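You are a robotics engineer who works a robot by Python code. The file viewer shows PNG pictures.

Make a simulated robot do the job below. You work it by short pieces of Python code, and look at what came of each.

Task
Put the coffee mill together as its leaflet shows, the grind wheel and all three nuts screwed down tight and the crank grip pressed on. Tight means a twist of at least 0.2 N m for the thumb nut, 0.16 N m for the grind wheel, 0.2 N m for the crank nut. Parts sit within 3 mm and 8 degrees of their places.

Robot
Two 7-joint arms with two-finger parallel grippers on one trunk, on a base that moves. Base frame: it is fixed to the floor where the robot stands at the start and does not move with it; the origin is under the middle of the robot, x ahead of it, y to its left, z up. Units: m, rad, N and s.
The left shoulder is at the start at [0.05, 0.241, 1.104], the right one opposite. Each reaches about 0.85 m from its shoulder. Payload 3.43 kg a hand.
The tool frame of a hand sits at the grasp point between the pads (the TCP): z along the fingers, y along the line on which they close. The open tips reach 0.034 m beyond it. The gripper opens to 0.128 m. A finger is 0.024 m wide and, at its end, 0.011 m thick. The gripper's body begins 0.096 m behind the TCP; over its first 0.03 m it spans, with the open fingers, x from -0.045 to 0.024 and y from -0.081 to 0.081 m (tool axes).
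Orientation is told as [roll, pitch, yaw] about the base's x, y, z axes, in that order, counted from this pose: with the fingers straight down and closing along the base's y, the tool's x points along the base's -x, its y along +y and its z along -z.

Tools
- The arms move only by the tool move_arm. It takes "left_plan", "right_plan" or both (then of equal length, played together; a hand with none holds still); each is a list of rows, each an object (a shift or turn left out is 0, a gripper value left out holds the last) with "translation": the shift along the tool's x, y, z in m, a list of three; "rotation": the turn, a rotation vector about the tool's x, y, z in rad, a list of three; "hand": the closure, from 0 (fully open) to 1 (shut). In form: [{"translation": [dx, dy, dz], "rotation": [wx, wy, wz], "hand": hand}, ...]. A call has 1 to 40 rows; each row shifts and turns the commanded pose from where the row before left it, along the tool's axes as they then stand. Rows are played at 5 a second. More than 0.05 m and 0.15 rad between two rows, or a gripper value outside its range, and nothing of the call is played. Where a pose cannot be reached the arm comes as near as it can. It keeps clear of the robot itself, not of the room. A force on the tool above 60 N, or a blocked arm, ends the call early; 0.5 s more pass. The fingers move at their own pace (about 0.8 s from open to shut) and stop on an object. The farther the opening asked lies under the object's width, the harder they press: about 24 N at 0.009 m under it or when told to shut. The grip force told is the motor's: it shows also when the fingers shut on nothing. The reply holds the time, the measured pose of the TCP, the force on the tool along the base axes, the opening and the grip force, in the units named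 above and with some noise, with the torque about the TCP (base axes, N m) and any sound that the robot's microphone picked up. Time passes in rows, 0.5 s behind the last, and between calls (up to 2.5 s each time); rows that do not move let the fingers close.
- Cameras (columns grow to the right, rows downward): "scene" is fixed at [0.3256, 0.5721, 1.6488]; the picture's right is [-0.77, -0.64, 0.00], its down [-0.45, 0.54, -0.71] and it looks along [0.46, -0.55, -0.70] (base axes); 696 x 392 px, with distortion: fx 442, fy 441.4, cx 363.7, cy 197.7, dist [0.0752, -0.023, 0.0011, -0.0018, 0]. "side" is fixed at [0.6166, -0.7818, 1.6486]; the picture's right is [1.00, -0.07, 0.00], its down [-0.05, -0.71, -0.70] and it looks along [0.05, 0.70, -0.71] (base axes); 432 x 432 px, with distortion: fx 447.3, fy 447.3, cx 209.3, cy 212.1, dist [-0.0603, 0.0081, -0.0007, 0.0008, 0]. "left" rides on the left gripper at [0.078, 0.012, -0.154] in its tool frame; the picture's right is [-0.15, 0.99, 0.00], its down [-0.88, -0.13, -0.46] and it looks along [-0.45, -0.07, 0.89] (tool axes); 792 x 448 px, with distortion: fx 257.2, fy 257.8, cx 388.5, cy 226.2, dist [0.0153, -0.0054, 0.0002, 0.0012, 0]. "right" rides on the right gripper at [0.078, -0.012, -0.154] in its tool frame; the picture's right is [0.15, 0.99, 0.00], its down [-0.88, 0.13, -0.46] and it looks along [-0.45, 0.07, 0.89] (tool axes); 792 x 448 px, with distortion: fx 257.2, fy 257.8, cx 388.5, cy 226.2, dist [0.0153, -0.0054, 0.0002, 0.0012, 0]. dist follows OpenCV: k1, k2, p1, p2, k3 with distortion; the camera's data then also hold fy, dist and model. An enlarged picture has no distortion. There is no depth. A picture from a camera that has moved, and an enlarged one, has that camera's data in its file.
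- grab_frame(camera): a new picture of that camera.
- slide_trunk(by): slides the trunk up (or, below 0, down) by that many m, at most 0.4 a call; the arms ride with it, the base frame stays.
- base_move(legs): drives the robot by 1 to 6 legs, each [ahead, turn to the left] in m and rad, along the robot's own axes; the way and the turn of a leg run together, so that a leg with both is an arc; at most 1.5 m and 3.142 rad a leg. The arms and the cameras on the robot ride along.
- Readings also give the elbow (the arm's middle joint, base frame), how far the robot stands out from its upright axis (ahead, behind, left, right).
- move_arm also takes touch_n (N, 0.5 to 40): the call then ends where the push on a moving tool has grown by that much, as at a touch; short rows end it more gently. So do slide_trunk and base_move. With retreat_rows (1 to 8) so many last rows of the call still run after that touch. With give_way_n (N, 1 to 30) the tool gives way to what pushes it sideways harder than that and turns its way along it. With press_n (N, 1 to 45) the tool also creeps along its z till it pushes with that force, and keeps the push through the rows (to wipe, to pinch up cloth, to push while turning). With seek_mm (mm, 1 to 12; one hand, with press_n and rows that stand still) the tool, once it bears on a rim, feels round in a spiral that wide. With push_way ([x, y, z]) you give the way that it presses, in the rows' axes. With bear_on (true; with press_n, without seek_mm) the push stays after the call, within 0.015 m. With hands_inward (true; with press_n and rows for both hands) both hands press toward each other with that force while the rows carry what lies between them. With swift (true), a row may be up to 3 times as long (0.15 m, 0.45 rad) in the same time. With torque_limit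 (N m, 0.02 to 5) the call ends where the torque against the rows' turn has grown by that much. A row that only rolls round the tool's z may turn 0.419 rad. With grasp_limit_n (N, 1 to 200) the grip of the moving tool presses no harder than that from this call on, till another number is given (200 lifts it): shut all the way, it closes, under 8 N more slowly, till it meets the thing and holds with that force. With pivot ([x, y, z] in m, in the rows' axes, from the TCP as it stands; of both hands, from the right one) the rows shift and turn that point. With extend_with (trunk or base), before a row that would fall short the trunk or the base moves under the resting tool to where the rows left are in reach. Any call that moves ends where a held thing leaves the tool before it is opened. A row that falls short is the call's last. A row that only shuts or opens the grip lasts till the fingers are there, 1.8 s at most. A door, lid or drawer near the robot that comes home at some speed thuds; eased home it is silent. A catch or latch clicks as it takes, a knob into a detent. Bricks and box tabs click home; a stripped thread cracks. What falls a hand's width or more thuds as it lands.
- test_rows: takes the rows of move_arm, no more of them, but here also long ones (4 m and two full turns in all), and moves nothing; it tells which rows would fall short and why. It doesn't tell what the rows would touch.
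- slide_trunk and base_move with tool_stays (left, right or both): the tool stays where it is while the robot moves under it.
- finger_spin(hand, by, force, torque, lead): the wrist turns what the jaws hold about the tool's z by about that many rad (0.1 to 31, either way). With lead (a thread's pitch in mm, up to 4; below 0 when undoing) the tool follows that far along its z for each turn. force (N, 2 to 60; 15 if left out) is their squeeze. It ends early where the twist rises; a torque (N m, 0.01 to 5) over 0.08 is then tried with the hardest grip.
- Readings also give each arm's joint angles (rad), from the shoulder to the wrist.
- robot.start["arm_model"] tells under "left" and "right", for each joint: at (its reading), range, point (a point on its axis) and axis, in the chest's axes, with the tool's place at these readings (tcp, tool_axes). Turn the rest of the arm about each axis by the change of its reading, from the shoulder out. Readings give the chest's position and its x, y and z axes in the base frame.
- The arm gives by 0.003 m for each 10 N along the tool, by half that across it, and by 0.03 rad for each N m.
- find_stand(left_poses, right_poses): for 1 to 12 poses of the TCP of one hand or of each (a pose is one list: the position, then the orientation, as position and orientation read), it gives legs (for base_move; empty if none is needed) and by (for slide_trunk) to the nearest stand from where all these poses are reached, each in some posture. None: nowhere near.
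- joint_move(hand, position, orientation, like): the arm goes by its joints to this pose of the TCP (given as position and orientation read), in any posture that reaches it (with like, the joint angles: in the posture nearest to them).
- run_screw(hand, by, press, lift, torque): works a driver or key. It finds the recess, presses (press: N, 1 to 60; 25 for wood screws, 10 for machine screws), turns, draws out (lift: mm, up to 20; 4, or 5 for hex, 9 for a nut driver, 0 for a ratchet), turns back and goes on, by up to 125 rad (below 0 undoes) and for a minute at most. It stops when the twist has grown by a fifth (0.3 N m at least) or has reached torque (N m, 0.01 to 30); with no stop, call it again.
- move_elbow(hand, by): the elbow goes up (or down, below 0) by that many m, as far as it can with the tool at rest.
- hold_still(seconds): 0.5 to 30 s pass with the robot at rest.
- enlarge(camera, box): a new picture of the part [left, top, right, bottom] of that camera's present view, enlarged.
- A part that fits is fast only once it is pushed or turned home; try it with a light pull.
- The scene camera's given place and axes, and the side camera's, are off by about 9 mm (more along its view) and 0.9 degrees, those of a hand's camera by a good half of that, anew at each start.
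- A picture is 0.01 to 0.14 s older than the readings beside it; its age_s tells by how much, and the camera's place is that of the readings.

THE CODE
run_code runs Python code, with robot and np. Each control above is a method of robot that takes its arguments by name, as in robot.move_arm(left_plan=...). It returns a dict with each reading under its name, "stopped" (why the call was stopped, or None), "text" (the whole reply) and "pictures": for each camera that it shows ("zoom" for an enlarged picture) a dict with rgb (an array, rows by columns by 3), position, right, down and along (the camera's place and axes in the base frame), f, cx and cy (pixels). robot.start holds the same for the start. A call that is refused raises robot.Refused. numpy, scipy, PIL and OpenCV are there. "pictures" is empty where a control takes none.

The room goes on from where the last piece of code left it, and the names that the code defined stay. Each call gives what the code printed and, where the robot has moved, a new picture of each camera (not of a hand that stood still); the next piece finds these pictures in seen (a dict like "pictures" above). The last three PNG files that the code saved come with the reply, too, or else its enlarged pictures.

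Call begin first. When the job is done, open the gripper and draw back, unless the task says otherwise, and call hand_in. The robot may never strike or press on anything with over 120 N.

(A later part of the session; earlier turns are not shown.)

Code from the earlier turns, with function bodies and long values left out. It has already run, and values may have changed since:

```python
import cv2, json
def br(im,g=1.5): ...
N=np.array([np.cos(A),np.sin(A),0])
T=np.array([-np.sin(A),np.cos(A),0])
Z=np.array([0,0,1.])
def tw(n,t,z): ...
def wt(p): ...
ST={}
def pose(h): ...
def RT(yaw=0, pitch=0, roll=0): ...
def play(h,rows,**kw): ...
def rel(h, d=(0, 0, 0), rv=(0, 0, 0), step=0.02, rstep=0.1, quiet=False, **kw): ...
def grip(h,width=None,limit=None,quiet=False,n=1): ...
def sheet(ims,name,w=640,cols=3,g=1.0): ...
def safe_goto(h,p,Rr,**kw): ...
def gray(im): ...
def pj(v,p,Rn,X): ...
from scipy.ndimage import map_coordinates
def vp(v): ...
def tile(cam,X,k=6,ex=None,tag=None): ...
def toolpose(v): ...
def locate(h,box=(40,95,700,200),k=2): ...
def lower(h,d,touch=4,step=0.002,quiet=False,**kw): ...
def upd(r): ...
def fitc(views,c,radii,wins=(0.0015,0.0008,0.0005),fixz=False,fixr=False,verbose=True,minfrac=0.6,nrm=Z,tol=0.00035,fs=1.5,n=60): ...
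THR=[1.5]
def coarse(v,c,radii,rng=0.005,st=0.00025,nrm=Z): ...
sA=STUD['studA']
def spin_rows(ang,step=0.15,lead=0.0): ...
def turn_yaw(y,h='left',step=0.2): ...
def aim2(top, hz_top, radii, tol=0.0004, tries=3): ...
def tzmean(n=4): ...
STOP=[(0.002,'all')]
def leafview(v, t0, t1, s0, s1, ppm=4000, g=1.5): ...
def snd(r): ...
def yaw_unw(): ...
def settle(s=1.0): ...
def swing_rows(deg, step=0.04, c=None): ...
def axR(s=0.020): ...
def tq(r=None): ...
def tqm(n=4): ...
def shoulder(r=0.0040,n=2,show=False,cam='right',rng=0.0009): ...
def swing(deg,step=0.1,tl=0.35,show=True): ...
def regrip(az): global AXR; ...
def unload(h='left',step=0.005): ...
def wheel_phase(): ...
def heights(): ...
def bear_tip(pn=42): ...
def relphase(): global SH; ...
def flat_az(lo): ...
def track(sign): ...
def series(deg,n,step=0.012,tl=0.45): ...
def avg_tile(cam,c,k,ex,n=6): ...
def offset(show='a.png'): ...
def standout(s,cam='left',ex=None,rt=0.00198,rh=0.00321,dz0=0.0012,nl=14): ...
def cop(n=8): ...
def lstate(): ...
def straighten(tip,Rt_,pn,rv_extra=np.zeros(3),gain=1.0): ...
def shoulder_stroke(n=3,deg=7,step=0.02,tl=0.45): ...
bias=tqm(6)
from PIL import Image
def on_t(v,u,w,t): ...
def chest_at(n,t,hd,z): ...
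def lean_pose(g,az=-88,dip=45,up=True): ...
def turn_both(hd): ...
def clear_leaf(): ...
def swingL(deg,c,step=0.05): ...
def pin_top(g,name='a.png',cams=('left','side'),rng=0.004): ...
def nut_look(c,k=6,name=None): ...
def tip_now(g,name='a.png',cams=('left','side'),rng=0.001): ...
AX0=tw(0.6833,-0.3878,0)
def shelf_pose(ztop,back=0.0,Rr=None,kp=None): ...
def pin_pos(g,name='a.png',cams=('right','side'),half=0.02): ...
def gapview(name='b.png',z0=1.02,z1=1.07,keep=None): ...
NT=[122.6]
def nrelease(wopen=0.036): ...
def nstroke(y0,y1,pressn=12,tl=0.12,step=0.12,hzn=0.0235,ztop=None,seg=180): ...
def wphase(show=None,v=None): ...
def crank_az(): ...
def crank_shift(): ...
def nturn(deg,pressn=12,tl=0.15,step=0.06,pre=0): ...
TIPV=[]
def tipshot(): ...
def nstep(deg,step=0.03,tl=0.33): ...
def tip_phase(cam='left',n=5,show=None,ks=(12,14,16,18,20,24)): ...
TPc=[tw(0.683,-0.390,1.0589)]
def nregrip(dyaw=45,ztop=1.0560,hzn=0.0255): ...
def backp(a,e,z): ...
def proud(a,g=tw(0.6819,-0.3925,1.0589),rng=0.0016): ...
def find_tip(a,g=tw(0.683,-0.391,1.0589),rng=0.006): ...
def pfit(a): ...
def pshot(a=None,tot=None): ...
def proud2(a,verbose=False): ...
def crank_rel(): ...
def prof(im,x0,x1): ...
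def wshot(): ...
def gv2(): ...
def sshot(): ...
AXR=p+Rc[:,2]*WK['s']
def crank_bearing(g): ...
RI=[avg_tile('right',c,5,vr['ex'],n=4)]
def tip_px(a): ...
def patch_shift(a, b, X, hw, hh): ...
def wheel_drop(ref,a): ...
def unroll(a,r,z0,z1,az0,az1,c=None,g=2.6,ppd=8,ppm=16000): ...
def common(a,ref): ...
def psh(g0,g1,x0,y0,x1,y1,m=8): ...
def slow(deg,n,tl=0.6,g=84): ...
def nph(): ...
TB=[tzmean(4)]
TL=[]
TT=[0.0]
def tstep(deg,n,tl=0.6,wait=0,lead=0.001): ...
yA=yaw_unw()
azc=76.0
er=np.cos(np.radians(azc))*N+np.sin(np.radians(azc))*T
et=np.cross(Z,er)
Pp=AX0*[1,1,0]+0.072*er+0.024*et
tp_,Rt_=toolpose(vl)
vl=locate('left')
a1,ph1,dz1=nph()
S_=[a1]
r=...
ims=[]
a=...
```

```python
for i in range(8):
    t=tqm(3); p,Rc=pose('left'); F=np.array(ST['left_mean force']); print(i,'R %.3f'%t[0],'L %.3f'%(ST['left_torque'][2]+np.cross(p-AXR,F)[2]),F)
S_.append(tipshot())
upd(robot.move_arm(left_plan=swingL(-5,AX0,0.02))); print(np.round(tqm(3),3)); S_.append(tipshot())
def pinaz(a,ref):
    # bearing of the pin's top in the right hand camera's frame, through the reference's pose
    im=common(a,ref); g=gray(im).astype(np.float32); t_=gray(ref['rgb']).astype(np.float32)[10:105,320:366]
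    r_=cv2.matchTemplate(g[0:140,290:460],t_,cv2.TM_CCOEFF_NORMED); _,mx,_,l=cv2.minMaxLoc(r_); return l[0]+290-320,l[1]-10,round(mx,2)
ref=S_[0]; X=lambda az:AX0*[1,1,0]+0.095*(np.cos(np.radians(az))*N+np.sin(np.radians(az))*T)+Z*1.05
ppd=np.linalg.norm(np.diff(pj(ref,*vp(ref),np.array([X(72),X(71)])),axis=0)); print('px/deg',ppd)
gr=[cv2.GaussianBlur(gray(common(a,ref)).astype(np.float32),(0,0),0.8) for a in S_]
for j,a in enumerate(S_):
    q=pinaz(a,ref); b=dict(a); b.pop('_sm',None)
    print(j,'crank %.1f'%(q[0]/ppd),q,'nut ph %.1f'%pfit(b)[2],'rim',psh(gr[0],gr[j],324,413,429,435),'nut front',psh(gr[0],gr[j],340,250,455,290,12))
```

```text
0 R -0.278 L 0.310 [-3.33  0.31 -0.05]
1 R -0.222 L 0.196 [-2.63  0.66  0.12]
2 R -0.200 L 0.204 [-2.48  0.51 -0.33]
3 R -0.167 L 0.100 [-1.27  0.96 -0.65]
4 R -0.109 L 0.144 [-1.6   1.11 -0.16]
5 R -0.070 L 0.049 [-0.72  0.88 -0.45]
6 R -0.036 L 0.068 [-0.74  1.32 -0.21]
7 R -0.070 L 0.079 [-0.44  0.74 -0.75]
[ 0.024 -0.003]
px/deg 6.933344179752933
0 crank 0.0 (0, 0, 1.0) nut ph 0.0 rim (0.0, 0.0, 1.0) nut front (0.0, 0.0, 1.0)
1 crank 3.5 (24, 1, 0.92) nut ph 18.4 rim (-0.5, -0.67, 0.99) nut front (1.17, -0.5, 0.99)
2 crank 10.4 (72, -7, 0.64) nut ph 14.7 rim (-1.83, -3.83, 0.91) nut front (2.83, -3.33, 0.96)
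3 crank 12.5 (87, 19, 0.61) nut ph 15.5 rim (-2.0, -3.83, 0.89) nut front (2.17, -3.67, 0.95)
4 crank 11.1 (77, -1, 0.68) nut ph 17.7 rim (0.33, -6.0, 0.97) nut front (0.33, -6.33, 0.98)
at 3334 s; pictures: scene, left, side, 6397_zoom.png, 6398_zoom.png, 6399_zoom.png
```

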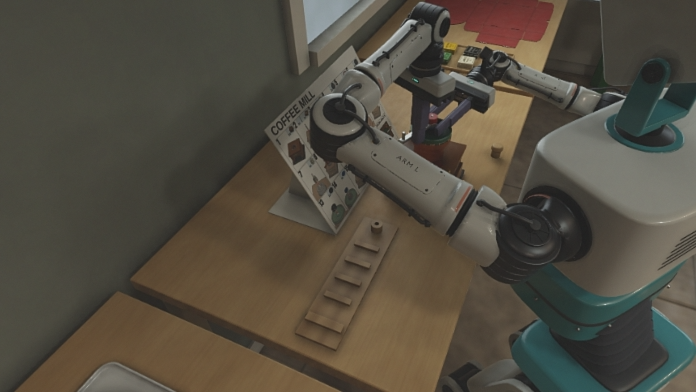

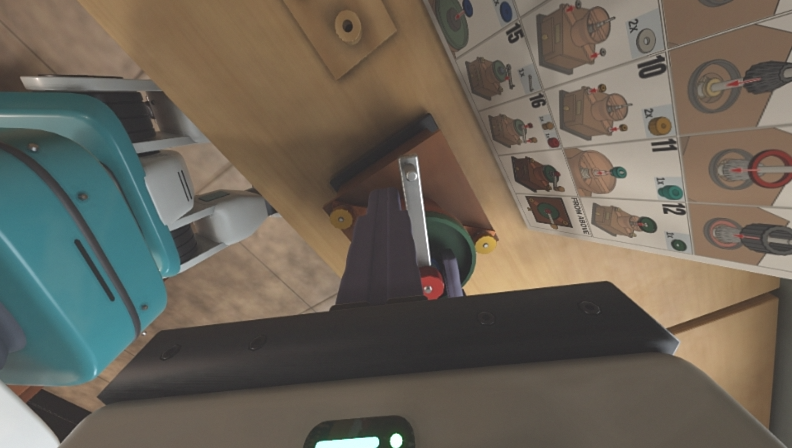

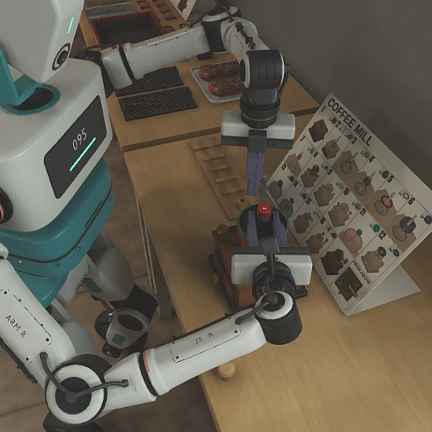

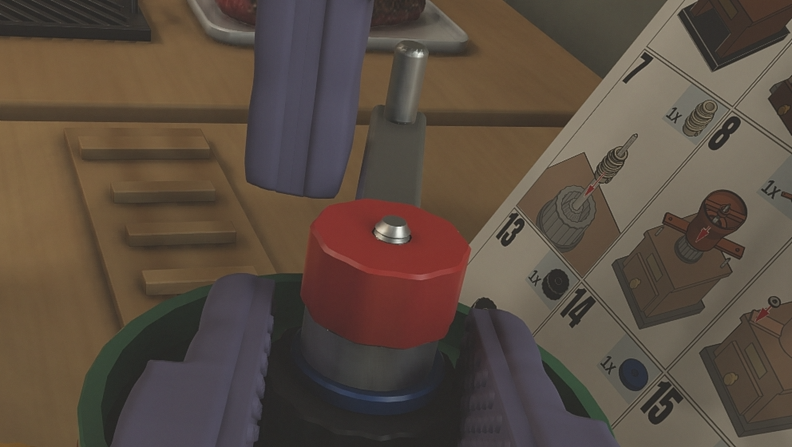

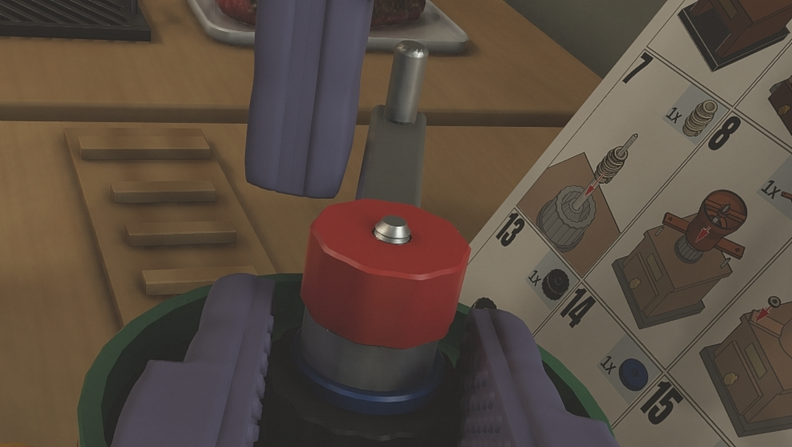

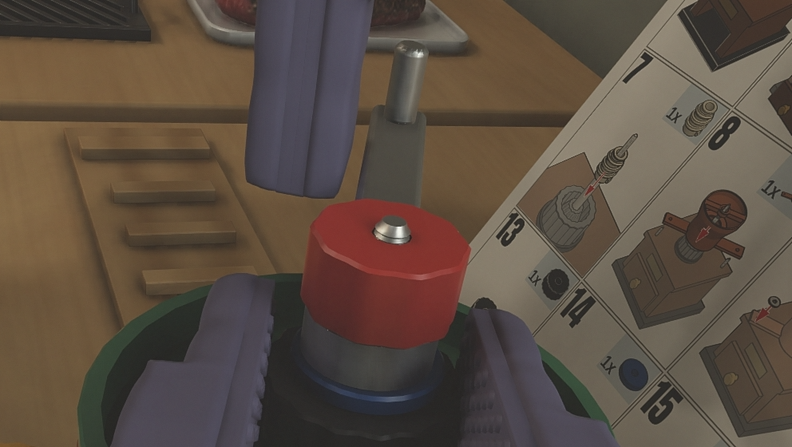

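```python
rel('left',(0,0,1.115-pose('left')[0][2]),step=0.012,quiet=True)
safe_goto('left',tw(0.80,-0.36,1.115),RT(-15),quiet=True)
r=safe_goto('left',tw(0.80,-0.36,0.99),RT(-15),step=0.012,touch_n=4); settle(0.8)
vl=locate('left'); print(vl['n'])
upL=tw(0.967-0.817,0,1.106-0.841); upL/=np.linalg.norm(upL)
LP=lambda t,s: tw(0.817,t,0.841)+upL*s
a=avg_tile('left',LP(-0.438,0.06),6,vl['ex'],n=8); LF=[a]
Image.fromarray(leafview(a,-0.402,-0.474,0.045,0.095,ppm=16000,g=1.0)).save('a.png')
```

```text
left ntz [ 0.8002 -0.3601  0.9887] ori [  0.3  -0.2 -15.4] F [0.1, 0.3, -0.5] w 0.0002 g 17.2 q [ 1.83  0.34 -1.83  1.16  1.86 -1.52  1.12]
  >> left joints allow a turn about the tool's z of: [4.014, -1.92]
112
at 3346 s; pictures: scene, left, side, a.png
```

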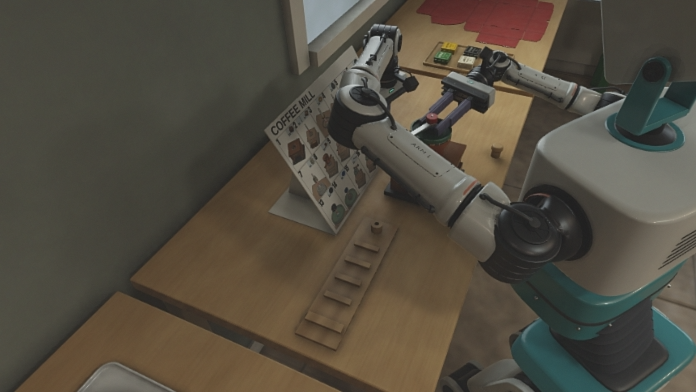

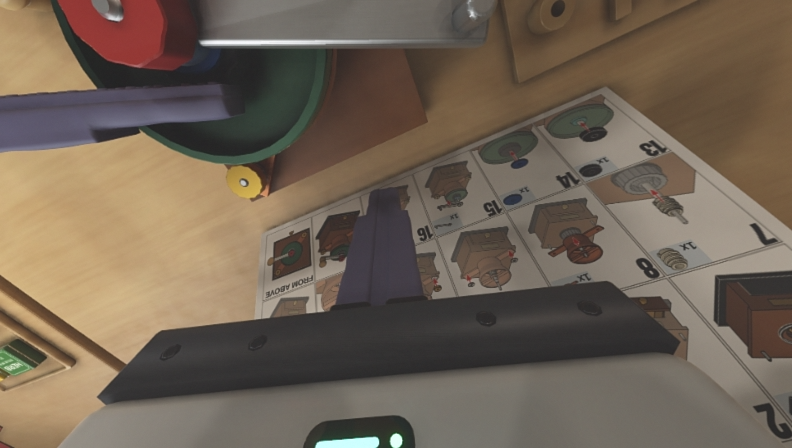

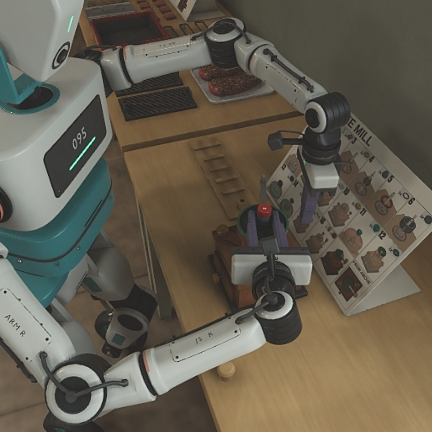

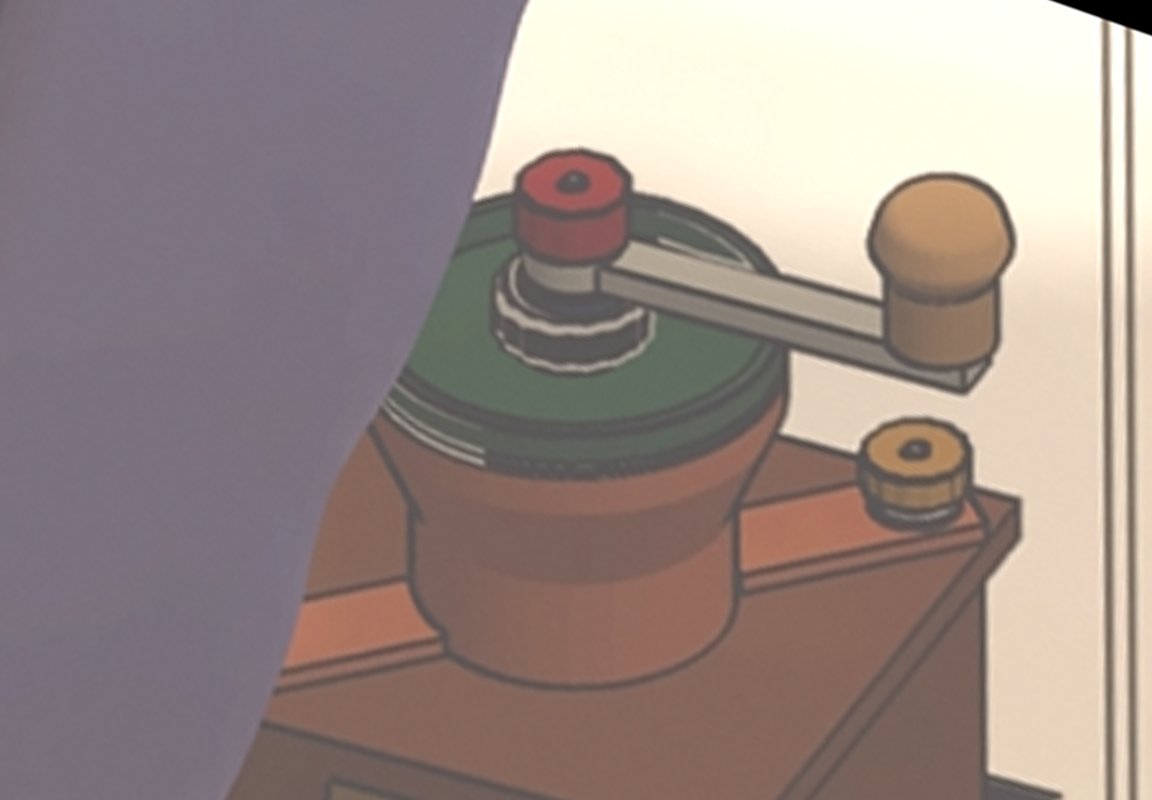

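```python
a=avg_tile('left',LP(-0.445,0.075),6,vl['ex'],n=12)
ppm=80000
def lv(a,t,s,h=0.0055): return leafview(a,t+h,t-h,s-h,s+h,ppm=ppm,g=1.0)
i1=lv(a,-0.402-574/16000,0.095-195/16000); i2=lv(a,-0.402-916/16000,0.095-462/16000)
def st_(i):
    f=i.astype(np.float32); lo=np.percentile(f,1); return np.clip((f-lo)/(200-lo)*255,0,255).astype(np.uint8)
o=np.hstack([st_(i1),st_(i2)]).copy()
for y in range(0,o.shape[0],50): cv2.line(o,(0,y),(12,y),(0,255,255),1); cv2.putText(o,str(y),(14,y+4),0,0.4,(0,160,160),1)
Image.fromarray(o).save('a.png'); settle(0.5)
for im in (i1,i2):
    R_=im[...,0].astype(float); G_=im[...,1].astype(float); col=slice(425,460); pr=R_[:,col].mean(1); pg=G_[:,col].mean(1)
    from scipy.signal import find_peaks
    print('dark',find_peaks(-pr,prominence=4)[0],'light G',find_peaks(pg,prominence=4)[0])
```

```text
dark [226 334 388 544 783] light G [180 257 355 449 502 585 746 825]
dark [ 25 234 345 406 536 686 752 826] light G [ 79 188 272 373 459 643 716 796 868]
at 3346 s; pictures: scene, side, a.png
```

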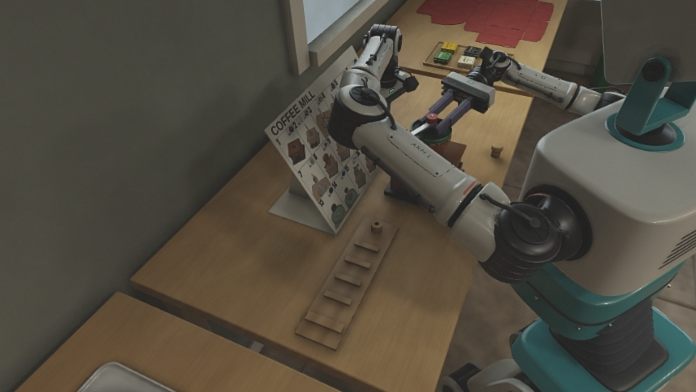

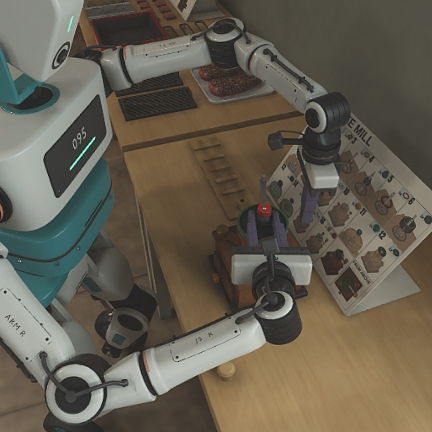

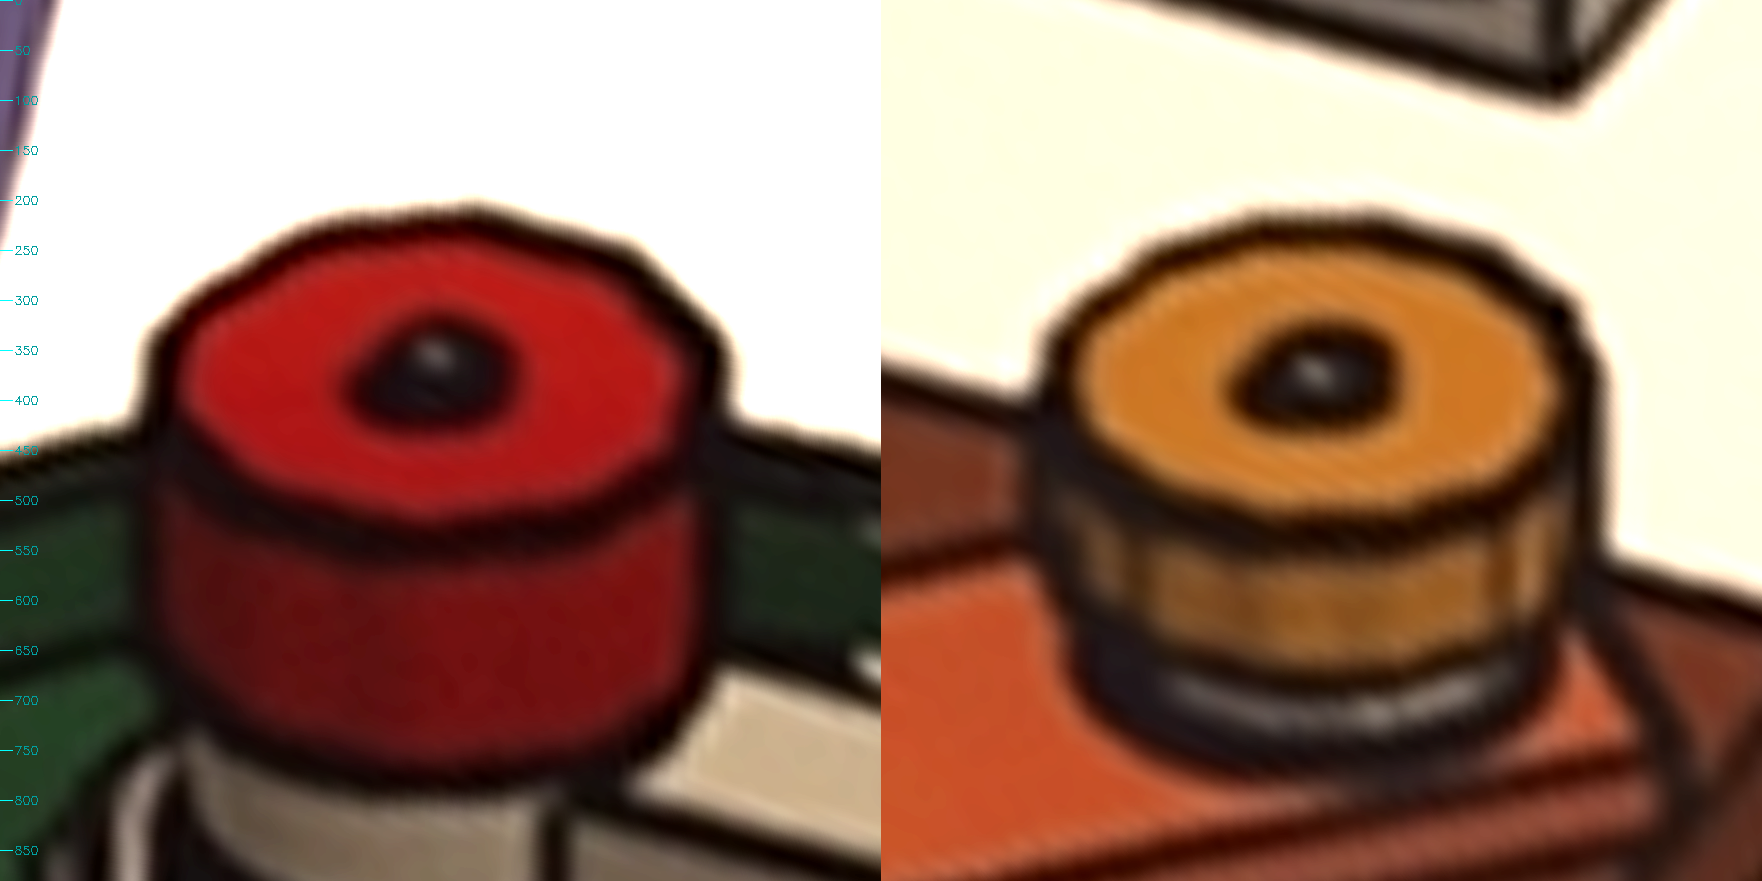

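```python
rel('left',(0,0,1.118-pose('left')[0][2]),step=0.012,quiet=True)
safe_goto('left',np.r_[AX0[:2],1.118],RT(-78),hand=1-0.036/0.128,quiet=True); settle(0.8)
vl=locate('left'); e=wt(tw(0.6844,-0.3877,0)-toolpose(vl)[0]); rel('left',(e[0],e[1],0),quiet=True)
r=lower('left',pose('left')[0][2]-1.0822,touch=3,step=0.004,quiet=True); assert not r['stopped']
nregrip(0.0); print('twist',np.round(tqm(3)-bias,3),'crank',crank_bearing(65))
vr=locate('right'); a=tipshot(); print(np.round(proud2(a),2),np.round(wheel_drop(RI[0],a),2)); Image.fromarray(a['rgb']).save('a.png')
print([round(proud2(TIPV[i])[0],2) for i in (0,1,2,3,10,11,12,20,21,22)],[round(wheel_drop(RI[0],TIPV[i])[0],2) for i in (0,1,2,10,11,20,21)])
```

```text
went down 36.6 of 35.7 mm
[ 0.6848 -0.3866  1.0589] r [1.95] good 1 / 1 [0.95]
regrip yaw -78 w 0.0245 [0.08, 0.14, 0.05] [-0.08, 0.24, -0.21]
twist [-0.028 -0.002] crank 66.9
[1.85 0.   2.01] [44.29 -5.79  0.79]
numpy/_core/_methods.py:222: RuntimeWarning: Degrees of freedom <= 0 for slice
  ret = _var(a, axis=axis, dtype=dtype, out=out, ddof=ddof,
numpy/_core/_methods.py:180: RuntimeWarning: invalid value encountered in divide
  arrmean = um.true_divide(arrmean, div, out=arrmean,
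numpy/_core/_methods.py:214: RuntimeWarning: invalid value encountered in scalar divide
  ret = ret.dtype.type(ret / rcount)
Traceback (most recent call last):
  File "code300", line 7, in <module>
    print([round(proud2(TIPV[i])[0],2) for i in (0,1,2,3,10,11,12,20,21,22)],[round(wheel_drop(RI[0],TIPV[i])[0],2) for i in (0,1,2,10,11,20,21)])
                                                                                    ~~~~~~~~~~^^^^^^^^^^^^^^^
  File "code274", line 15, in wheel_drop
    q,sc=patch_shift(ref,a,X,48,13); tq_,ct=tip_px(a); up=pj(a,*vp(a),X+Z*0.001)[0]-pj(a,*vp(a),X)[0]
         ~~~~~~~~~~~^^^^^^^^^^^^^^^
  File "code274", line 12, in patch_shift
    return np.array([u2-m+i+sub(*R_[j,i-1:i+2]),v2-m+j+sub(*R_[j-1:j+2,i])]),R_.max()
                                                       ~~~^^^^^^^^^^^^^^^^
TypeError: patch_shift.<locals>.<lambda>() missing 1 required positional argument: 'y2'
at 3365 s; pictures: scene, left, side, a.png
```

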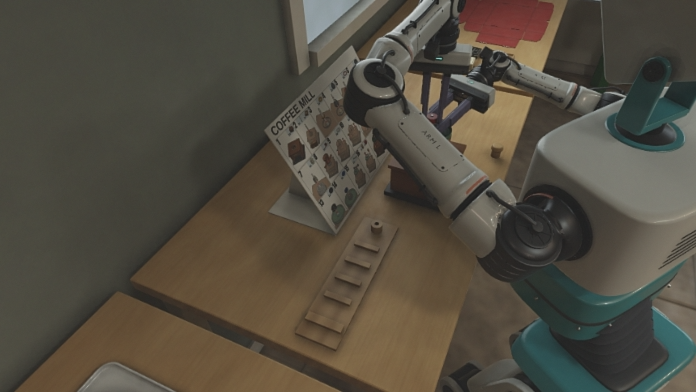

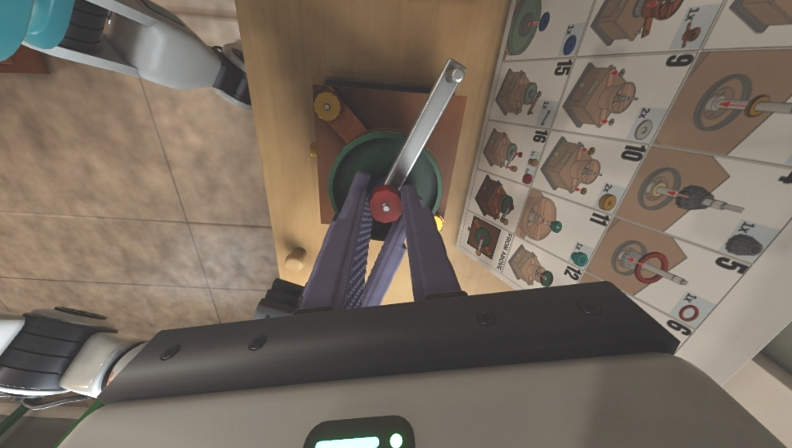

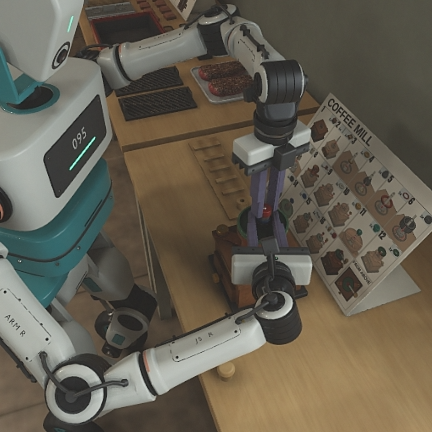

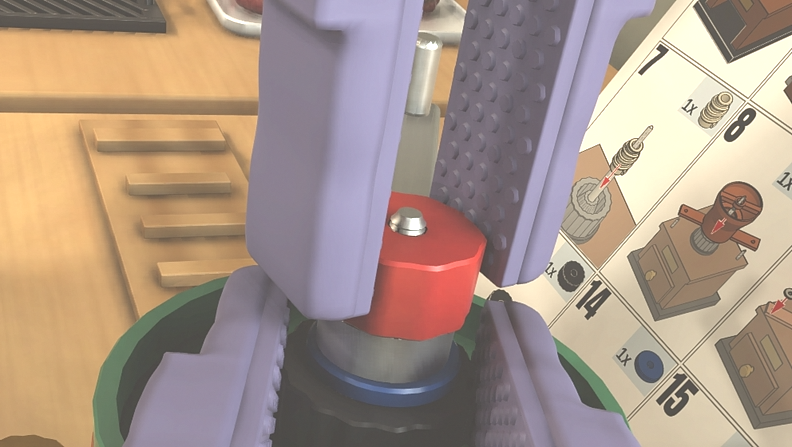

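```python
NT[0]=1294.0; CL=[]; V=[1.1]
def creepn(total,tmax=0.42,tgt=0.33,cmin=46,g=66):
    done=0
    while done<total-0.5:
        deg=min(V[0]*8,total-done); n=max(2,int(round(deg/V[0]*5))); n=min(n,40); y0=yaw_unw()
        r=upd(robot.move_arm(left_plan=[{'rotation':[0,0,np.radians(deg)/n],'translation':[0,0,0.001*deg/360/n]}]*n,torque_limit=0.5)); t=-(np.array(tq(r))-bias); d=y0-yaw_unw(); done+=d; NT[0]+=d
        s=[x[:80] for x in snd(r) if 'joints allow' not in x]; g=crank_bearing(g-0.6*d); CL.append((NT[0],V[0],t.mean()))
        print('NT %.0f yaw %.0f v %.2f R %.2f L %.2f crank %.1f'%(NT[0],yaw_unw(),V[0],t[0],t[1],g),'w',ST['left_width'],ST['right_width'],ST['left_contact_force'],s)
        if s or r['stopped'] or t.mean()>tmax or ST['left_width']>0.0248 or g<cmin+5: break
        V[0]=float(np.clip(V[0]*(1+1.5*(tgt-t.mean())),0.4,2.0))
    settle(4.0); ts=-(tqm(6)-bias); print('rest',np.round(ts,3)); CL.append((NT[0],0,ts.mean())); return g
g=creepn(32)
a=tipshot()
try: print(np.round(proud2(a),2),np.round(wheel_drop(RI[0],a),2))
except Exception as ex: print(ex)
Image.fromarray(a['rgb']).save('a.png')
print([round(proud2(TIPV[i])[0],2) for i in (0,1,2,3,10,11,12,20,21,22)])
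```

```text
NT 1302 yaw -86 v 1.10 R 0.37 L 0.35 crank 61.2 w 0.0245 0.0344 [0.5, -0.4, -0.4] []
NT 1311 yaw -94 v 1.04 R 0.34 L 0.40 crank 56.0 w 0.0245 0.0344 [0.3, -0.1, -0.8] []
NT 1319 yaw -102 v 0.98 R 0.36 L 0.45 crank 50.8 w 0.0245 0.0344 [0.8, 0.5, 0.1] []
rest [0.129 0.117]
[2.44 0.04 2.8 ] [45.6   1.59  0.8 ]
[np.float64(nan), np.float64(2.19), np.float64(2.17), np.float64(2.17), np.float64(2.32), np.float64(2.39), np.float64(2.45), np.float64(2.58), np.float64(2.58), np.float64(2.61)]
at 3402 s; pictures: scene, left, side, a.png
```

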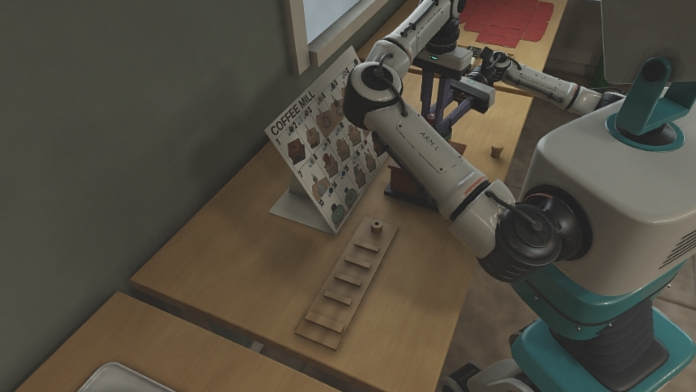

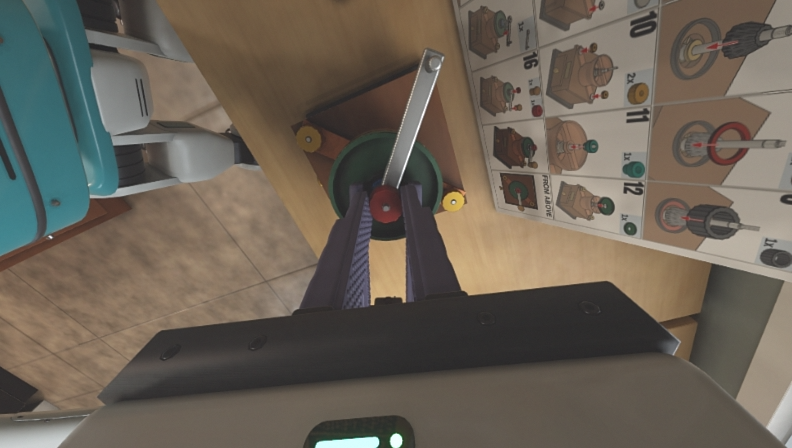

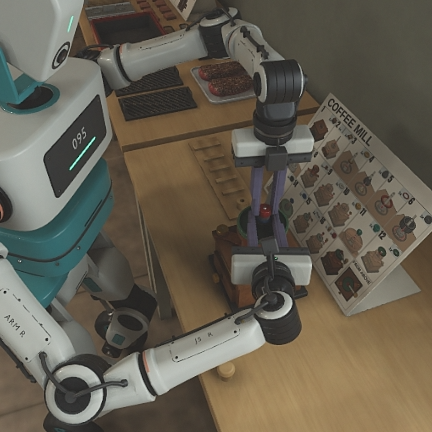

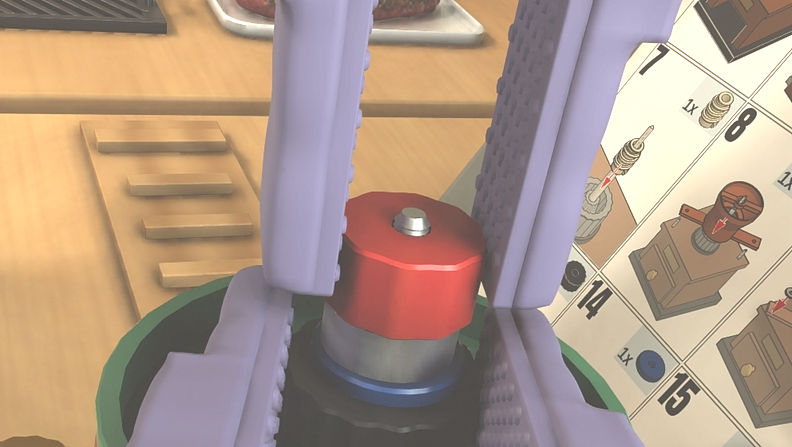

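```python
vl=locate('left'); vr=locate('right')
tipc=TPc[0].copy()
def grab(cam,n=6):
    ex=(vl if cam=='left' else vr)['ex']; return [tile(cam,tipc,6,ex) for i in range(n)]
GL=grab('left'); GR=grab('right')
ims=[]
for G in (GL,GR):
    a=G[0]; q=pj(a,*vp(a),tipc)[0]; im=np.mean([common(b,a) for b in G],0)
    c=im[int(q[1])-45:int(q[1])+45,int(q[0])-45:int(q[0])+45]; c=np.clip((c-c.min())/(c.max()-c.min())*255,0,255).astype(np.uint8); ims.append(cv2.resize(c,None,fx=9,fy=9,interpolation=cv2.INTER_CUBIC))
Image.fromarray(np.hstack(ims)).save('a.png'); settle(0.5)
```

```text
at 3402 s; pictures: scene, side, a.png
```

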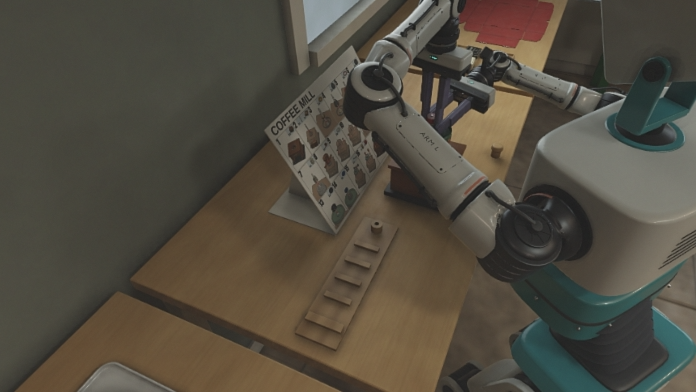

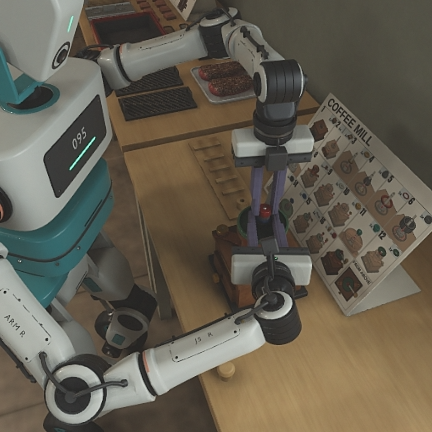

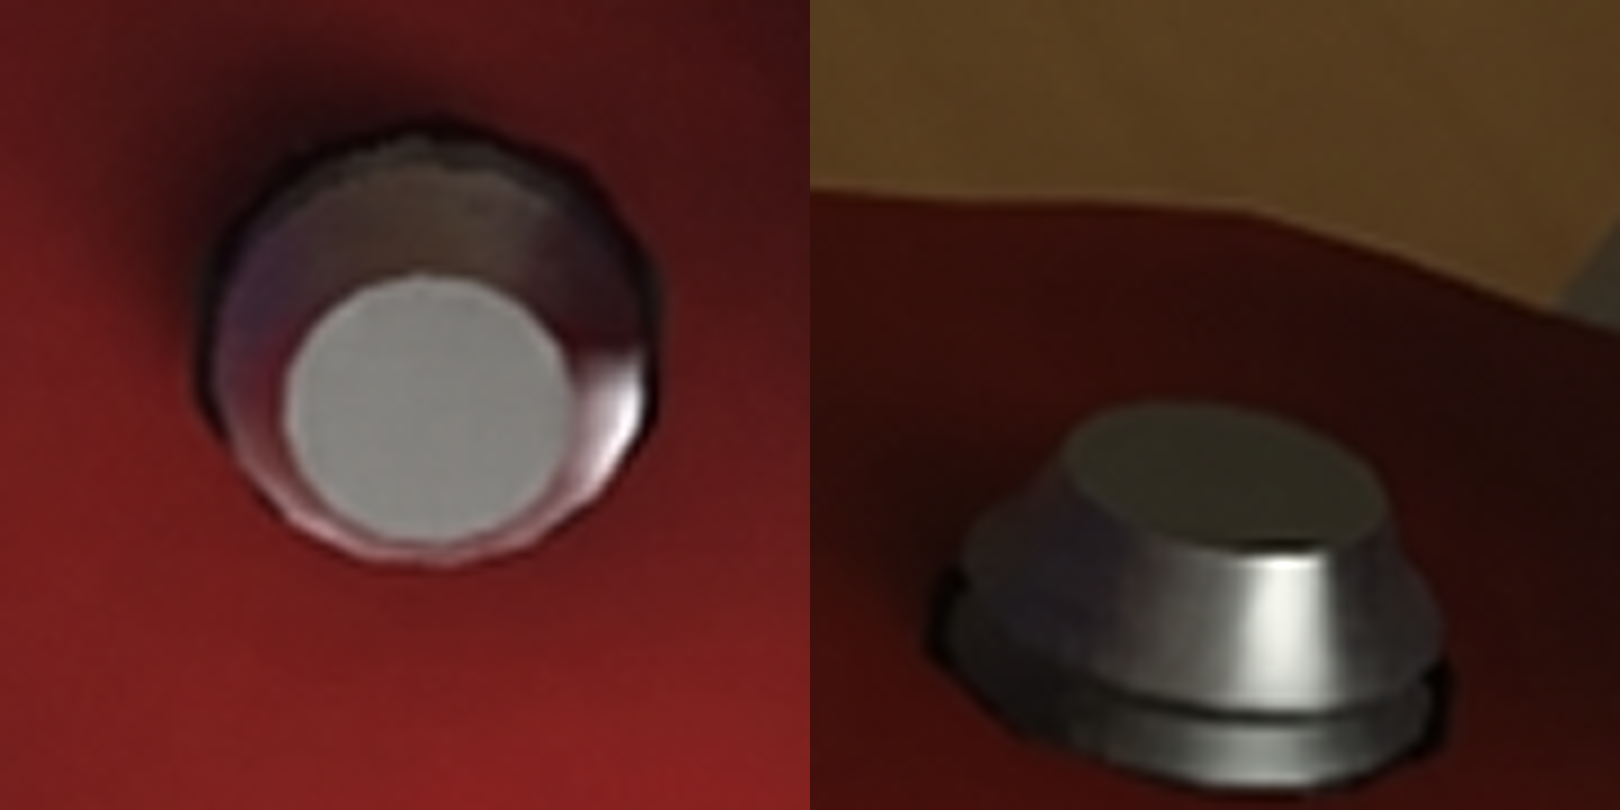

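```python
def sph(n=8,verbose=False,G=None):
    G=G or [tile('left',tipc,6) for i in range(n)]; a=dict(G[0]); a.pop('_sm',None)
    im=np.mean([common(b,a).astype(np.float32) for b in G],0); a['rgb']=np.clip(im*1.4,0,255).astype(np.uint8)
    th_=THR[0]; THR[0]=1.5; cc,_,g=fitc([a],coarse(a,tipc,[(0.00195,'all')],0.002),[(0.00195,'all')],wins=(0.0004,0.0003),fixz=True,fixr=True,minfrac=0.5,verbose=False); THR[0]=th_
    pv=vp(a); th=np.radians(np.arange(0,360,1.0)); U=np.cos(th)[:,None]*N+np.sin(th)[:,None]*T; hv=(cc-pv[0])*[1,1,0]; hv/=np.linalg.norm(hv); out=[]
    for (r0,dz,ch,keep) in ((0.00197,0.0,im[...,1],np.ones(360,bool)),(0.00297,0.0016,im[...,1],(U@hv)>0.35)):
        rs=np.arange(-0.00025,0.000251,0.00001); X=(cc-Z*dz)[None,None]+U[:,None]*(r0+rs)[None,:,None]; q=pj(a,*pv,X.reshape(-1,3))
        v=map_coordinates(cv2.GaussianBlur(ch,(0,0),0.5),[q[:,1],q[:,0]],order=3).reshape(360,-1); gr=-np.gradient(v,axis=1); w=np.clip(gr-0.4*gr.max(1,keepdims=True),0,None)
        e=(w*rs).sum(1)/(w.sum(1)+1e-9)*1000; wt_=np.clip(gr.max(1),0,1.0)*keep*(np.abs(rs[gr.argmax(1)])<0.0002)
        M=np.column_stack([np.ones(360)]+[f(j*th) for j in ((1,2,3,4,5,6) if dz==0 else (1,2,3)) for f in (np.cos,np.sin)]+[np.cos(16*th),np.sin(16*th)])
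        ww=wt_.copy()
        for it in range(3):
            x=np.linalg.lstsq(M*ww[:,None],e*ww,rcond=1e-6)[0]; res_=e-M@x; ww=wt_/np.sqrt(1+(res_/0.02)**2)
        out.append((round(float(np.degrees(np.arctan2(x[-1],x[-2]))/16%22.5),1),round(float(np.hypot(*x[-2:])),4),round(float(np.median(np.abs(res_[wt_>0.1]))),4) if (wt_>0.1).any() else None))
    return out
print(yaw_unw(),sph(G=GL),sph())
play('left',spin_rows(np.radians(-0.8),0.01)); grip('right',0.048,n=2,quiet=True)
for i in range(5):
    settle(0.5); print('yaw %.1f'%yaw_unw(),sph())
    play('left',spin_rows(np.radians(-5),0.03))
settle(0.5); print('yaw %.1f'%yaw_unw(),sph())
```

```text
-102.78335953696363 [(19.5, 0.0118, 0.009), (20.3, 0.0252, 0.005)] [(19.7, 0.0116, 0.0099), (20.9, 0.0243, 0.0043)]
yaw -102.4 [(19.8, 0.0153, 0.0096), (21.7, 0.0213, 0.0061)]
yaw -97.6 [(12.6, 0.0021, 0.0075), (1.8, 0.0246, 0.0081)]
yaw -92.5 [(20.1, 0.0052, 0.0073), (8.9, 0.0265, 0.0074)]
yaw -87.3 [(22.5, 0.0117, 0.0033), (0.1, 0.0249, 0.0086)]
yaw -82.2 [(4.5, 0.0126, 0.0039), (4.4, 0.0228, 0.0067)]
yaw -77.5 [(9.1, 0.0126, 0.0036), (8.4, 0.0257, 0.0059)]
at 3411 s; pictures: scene, right, left, side, 6596_zoom.png, 6597_zoom.png, 6598_zoom.png
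```

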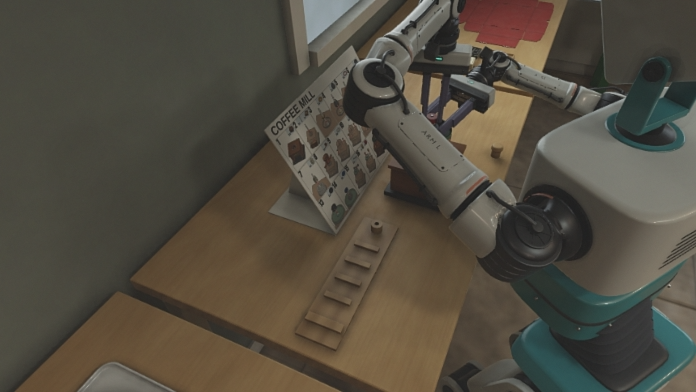

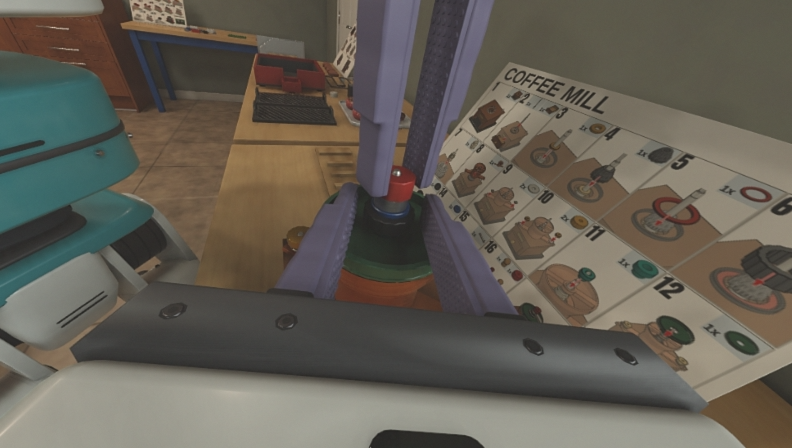

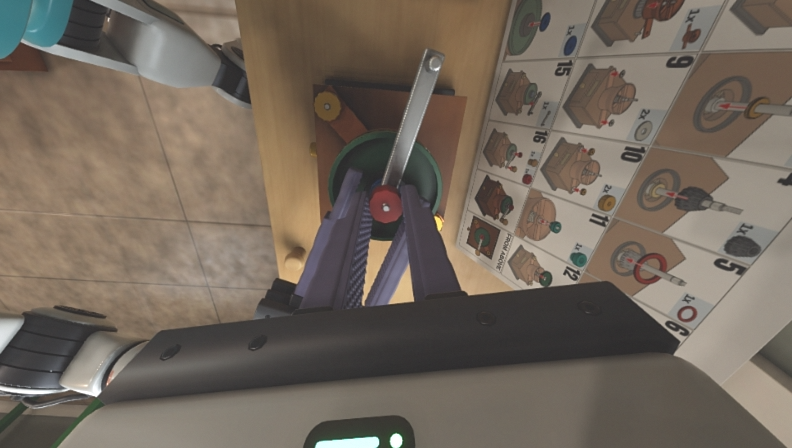

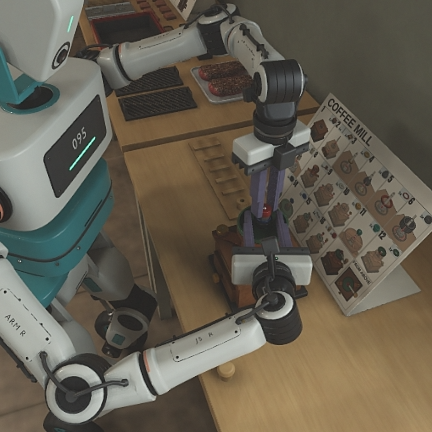

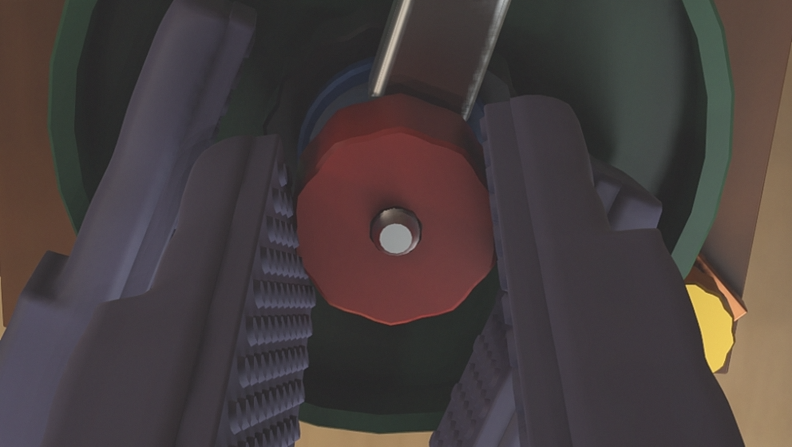

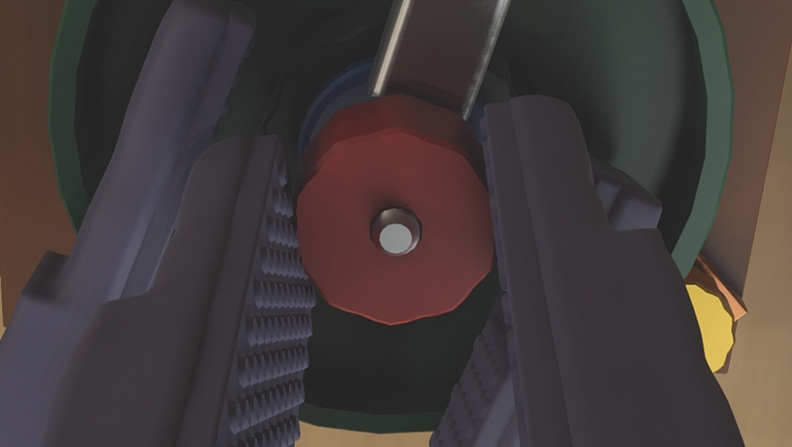

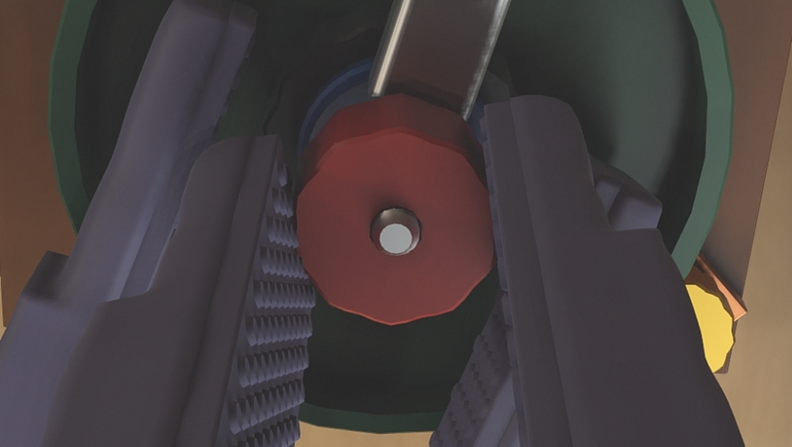

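```python
CR=[]
def sshot2(tag):
    G=[tile('left',tipc,6) for i in range(8)]; o=sph(G=G); a=G[0]; im=np.mean([common(b,a).astype(np.float32) for b in G],0)
    u,v=a['cx']+TUV[0],a['cy']+TUV[1]; M=np.array([[7,0,245-7*u],[0,7,245-7*v]],np.float32); c=cv2.warpAffine(im,M,(490,490),flags=cv2.INTER_CUBIC)
    c=(np.clip((c-c.min())/(c.max()-c.min()),0,1)**0.7*255).astype(np.uint8).copy(); cv2.putText(c,tag+' %.1f'%yaw_unw(),(5,20),0,0.6,(0,255,255),1); CR.append(c); print(tag,'yaw %.1f'%yaw_unw(),o); return o
a=tile('left',tipc,6); TUV=(396-a['cx'],233-a['cy']); 
th_=THR[0]; THR[0]=1.5; cc,_,g=fitc([a],coarse(a,tipc,[(0.00195,'all')],0.002),[(0.00195,'all')],wins=(0.0004,0.0003),fixz=True,fixr=True,minfrac=0.5,verbose=False); THR[0]=th_
q=pj(a,*vp(a),cc-Z*0.0016)[0]; TUV=(q[0]-a['cx'],q[1]-a['cy'])
sshot2('rest'); settle(3); sshot2('rest')
for i in range(4):
    play('left',spin_rows(np.radians(-5),0.03)); settle(0.5); sshot2('ccw')
sheet(CR,'a.png',w=490); print('crank',crank_bearing(95))
```

```text
rest yaw -77.5 [(9.1, 0.0124, 0.0035), (8.4, 0.0255, 0.0059)]
rest yaw -77.5 [(9.0, 0.0127, 0.0038), (8.4, 0.0252, 0.0055)]
ccw yaw -72.4 [(14.5, 0.0125, 0.003), (13.7, 0.0295, 0.0077)]
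ccw yaw -67.3 [(19.6, 0.0113, 0.0029), (18.5, 0.0332, 0.0056)]
ccw yaw -62.3 [(1.7, 0.0119, 0.0032), (0.9, 0.0297, 0.0072)]
ccw yaw -57.1 [(6.8, 0.0125, 0.0032), (6.0, 0.0332, 0.0065)]
crank 95.6
at 3420 s; pictures: scene, left, side, a.png
```

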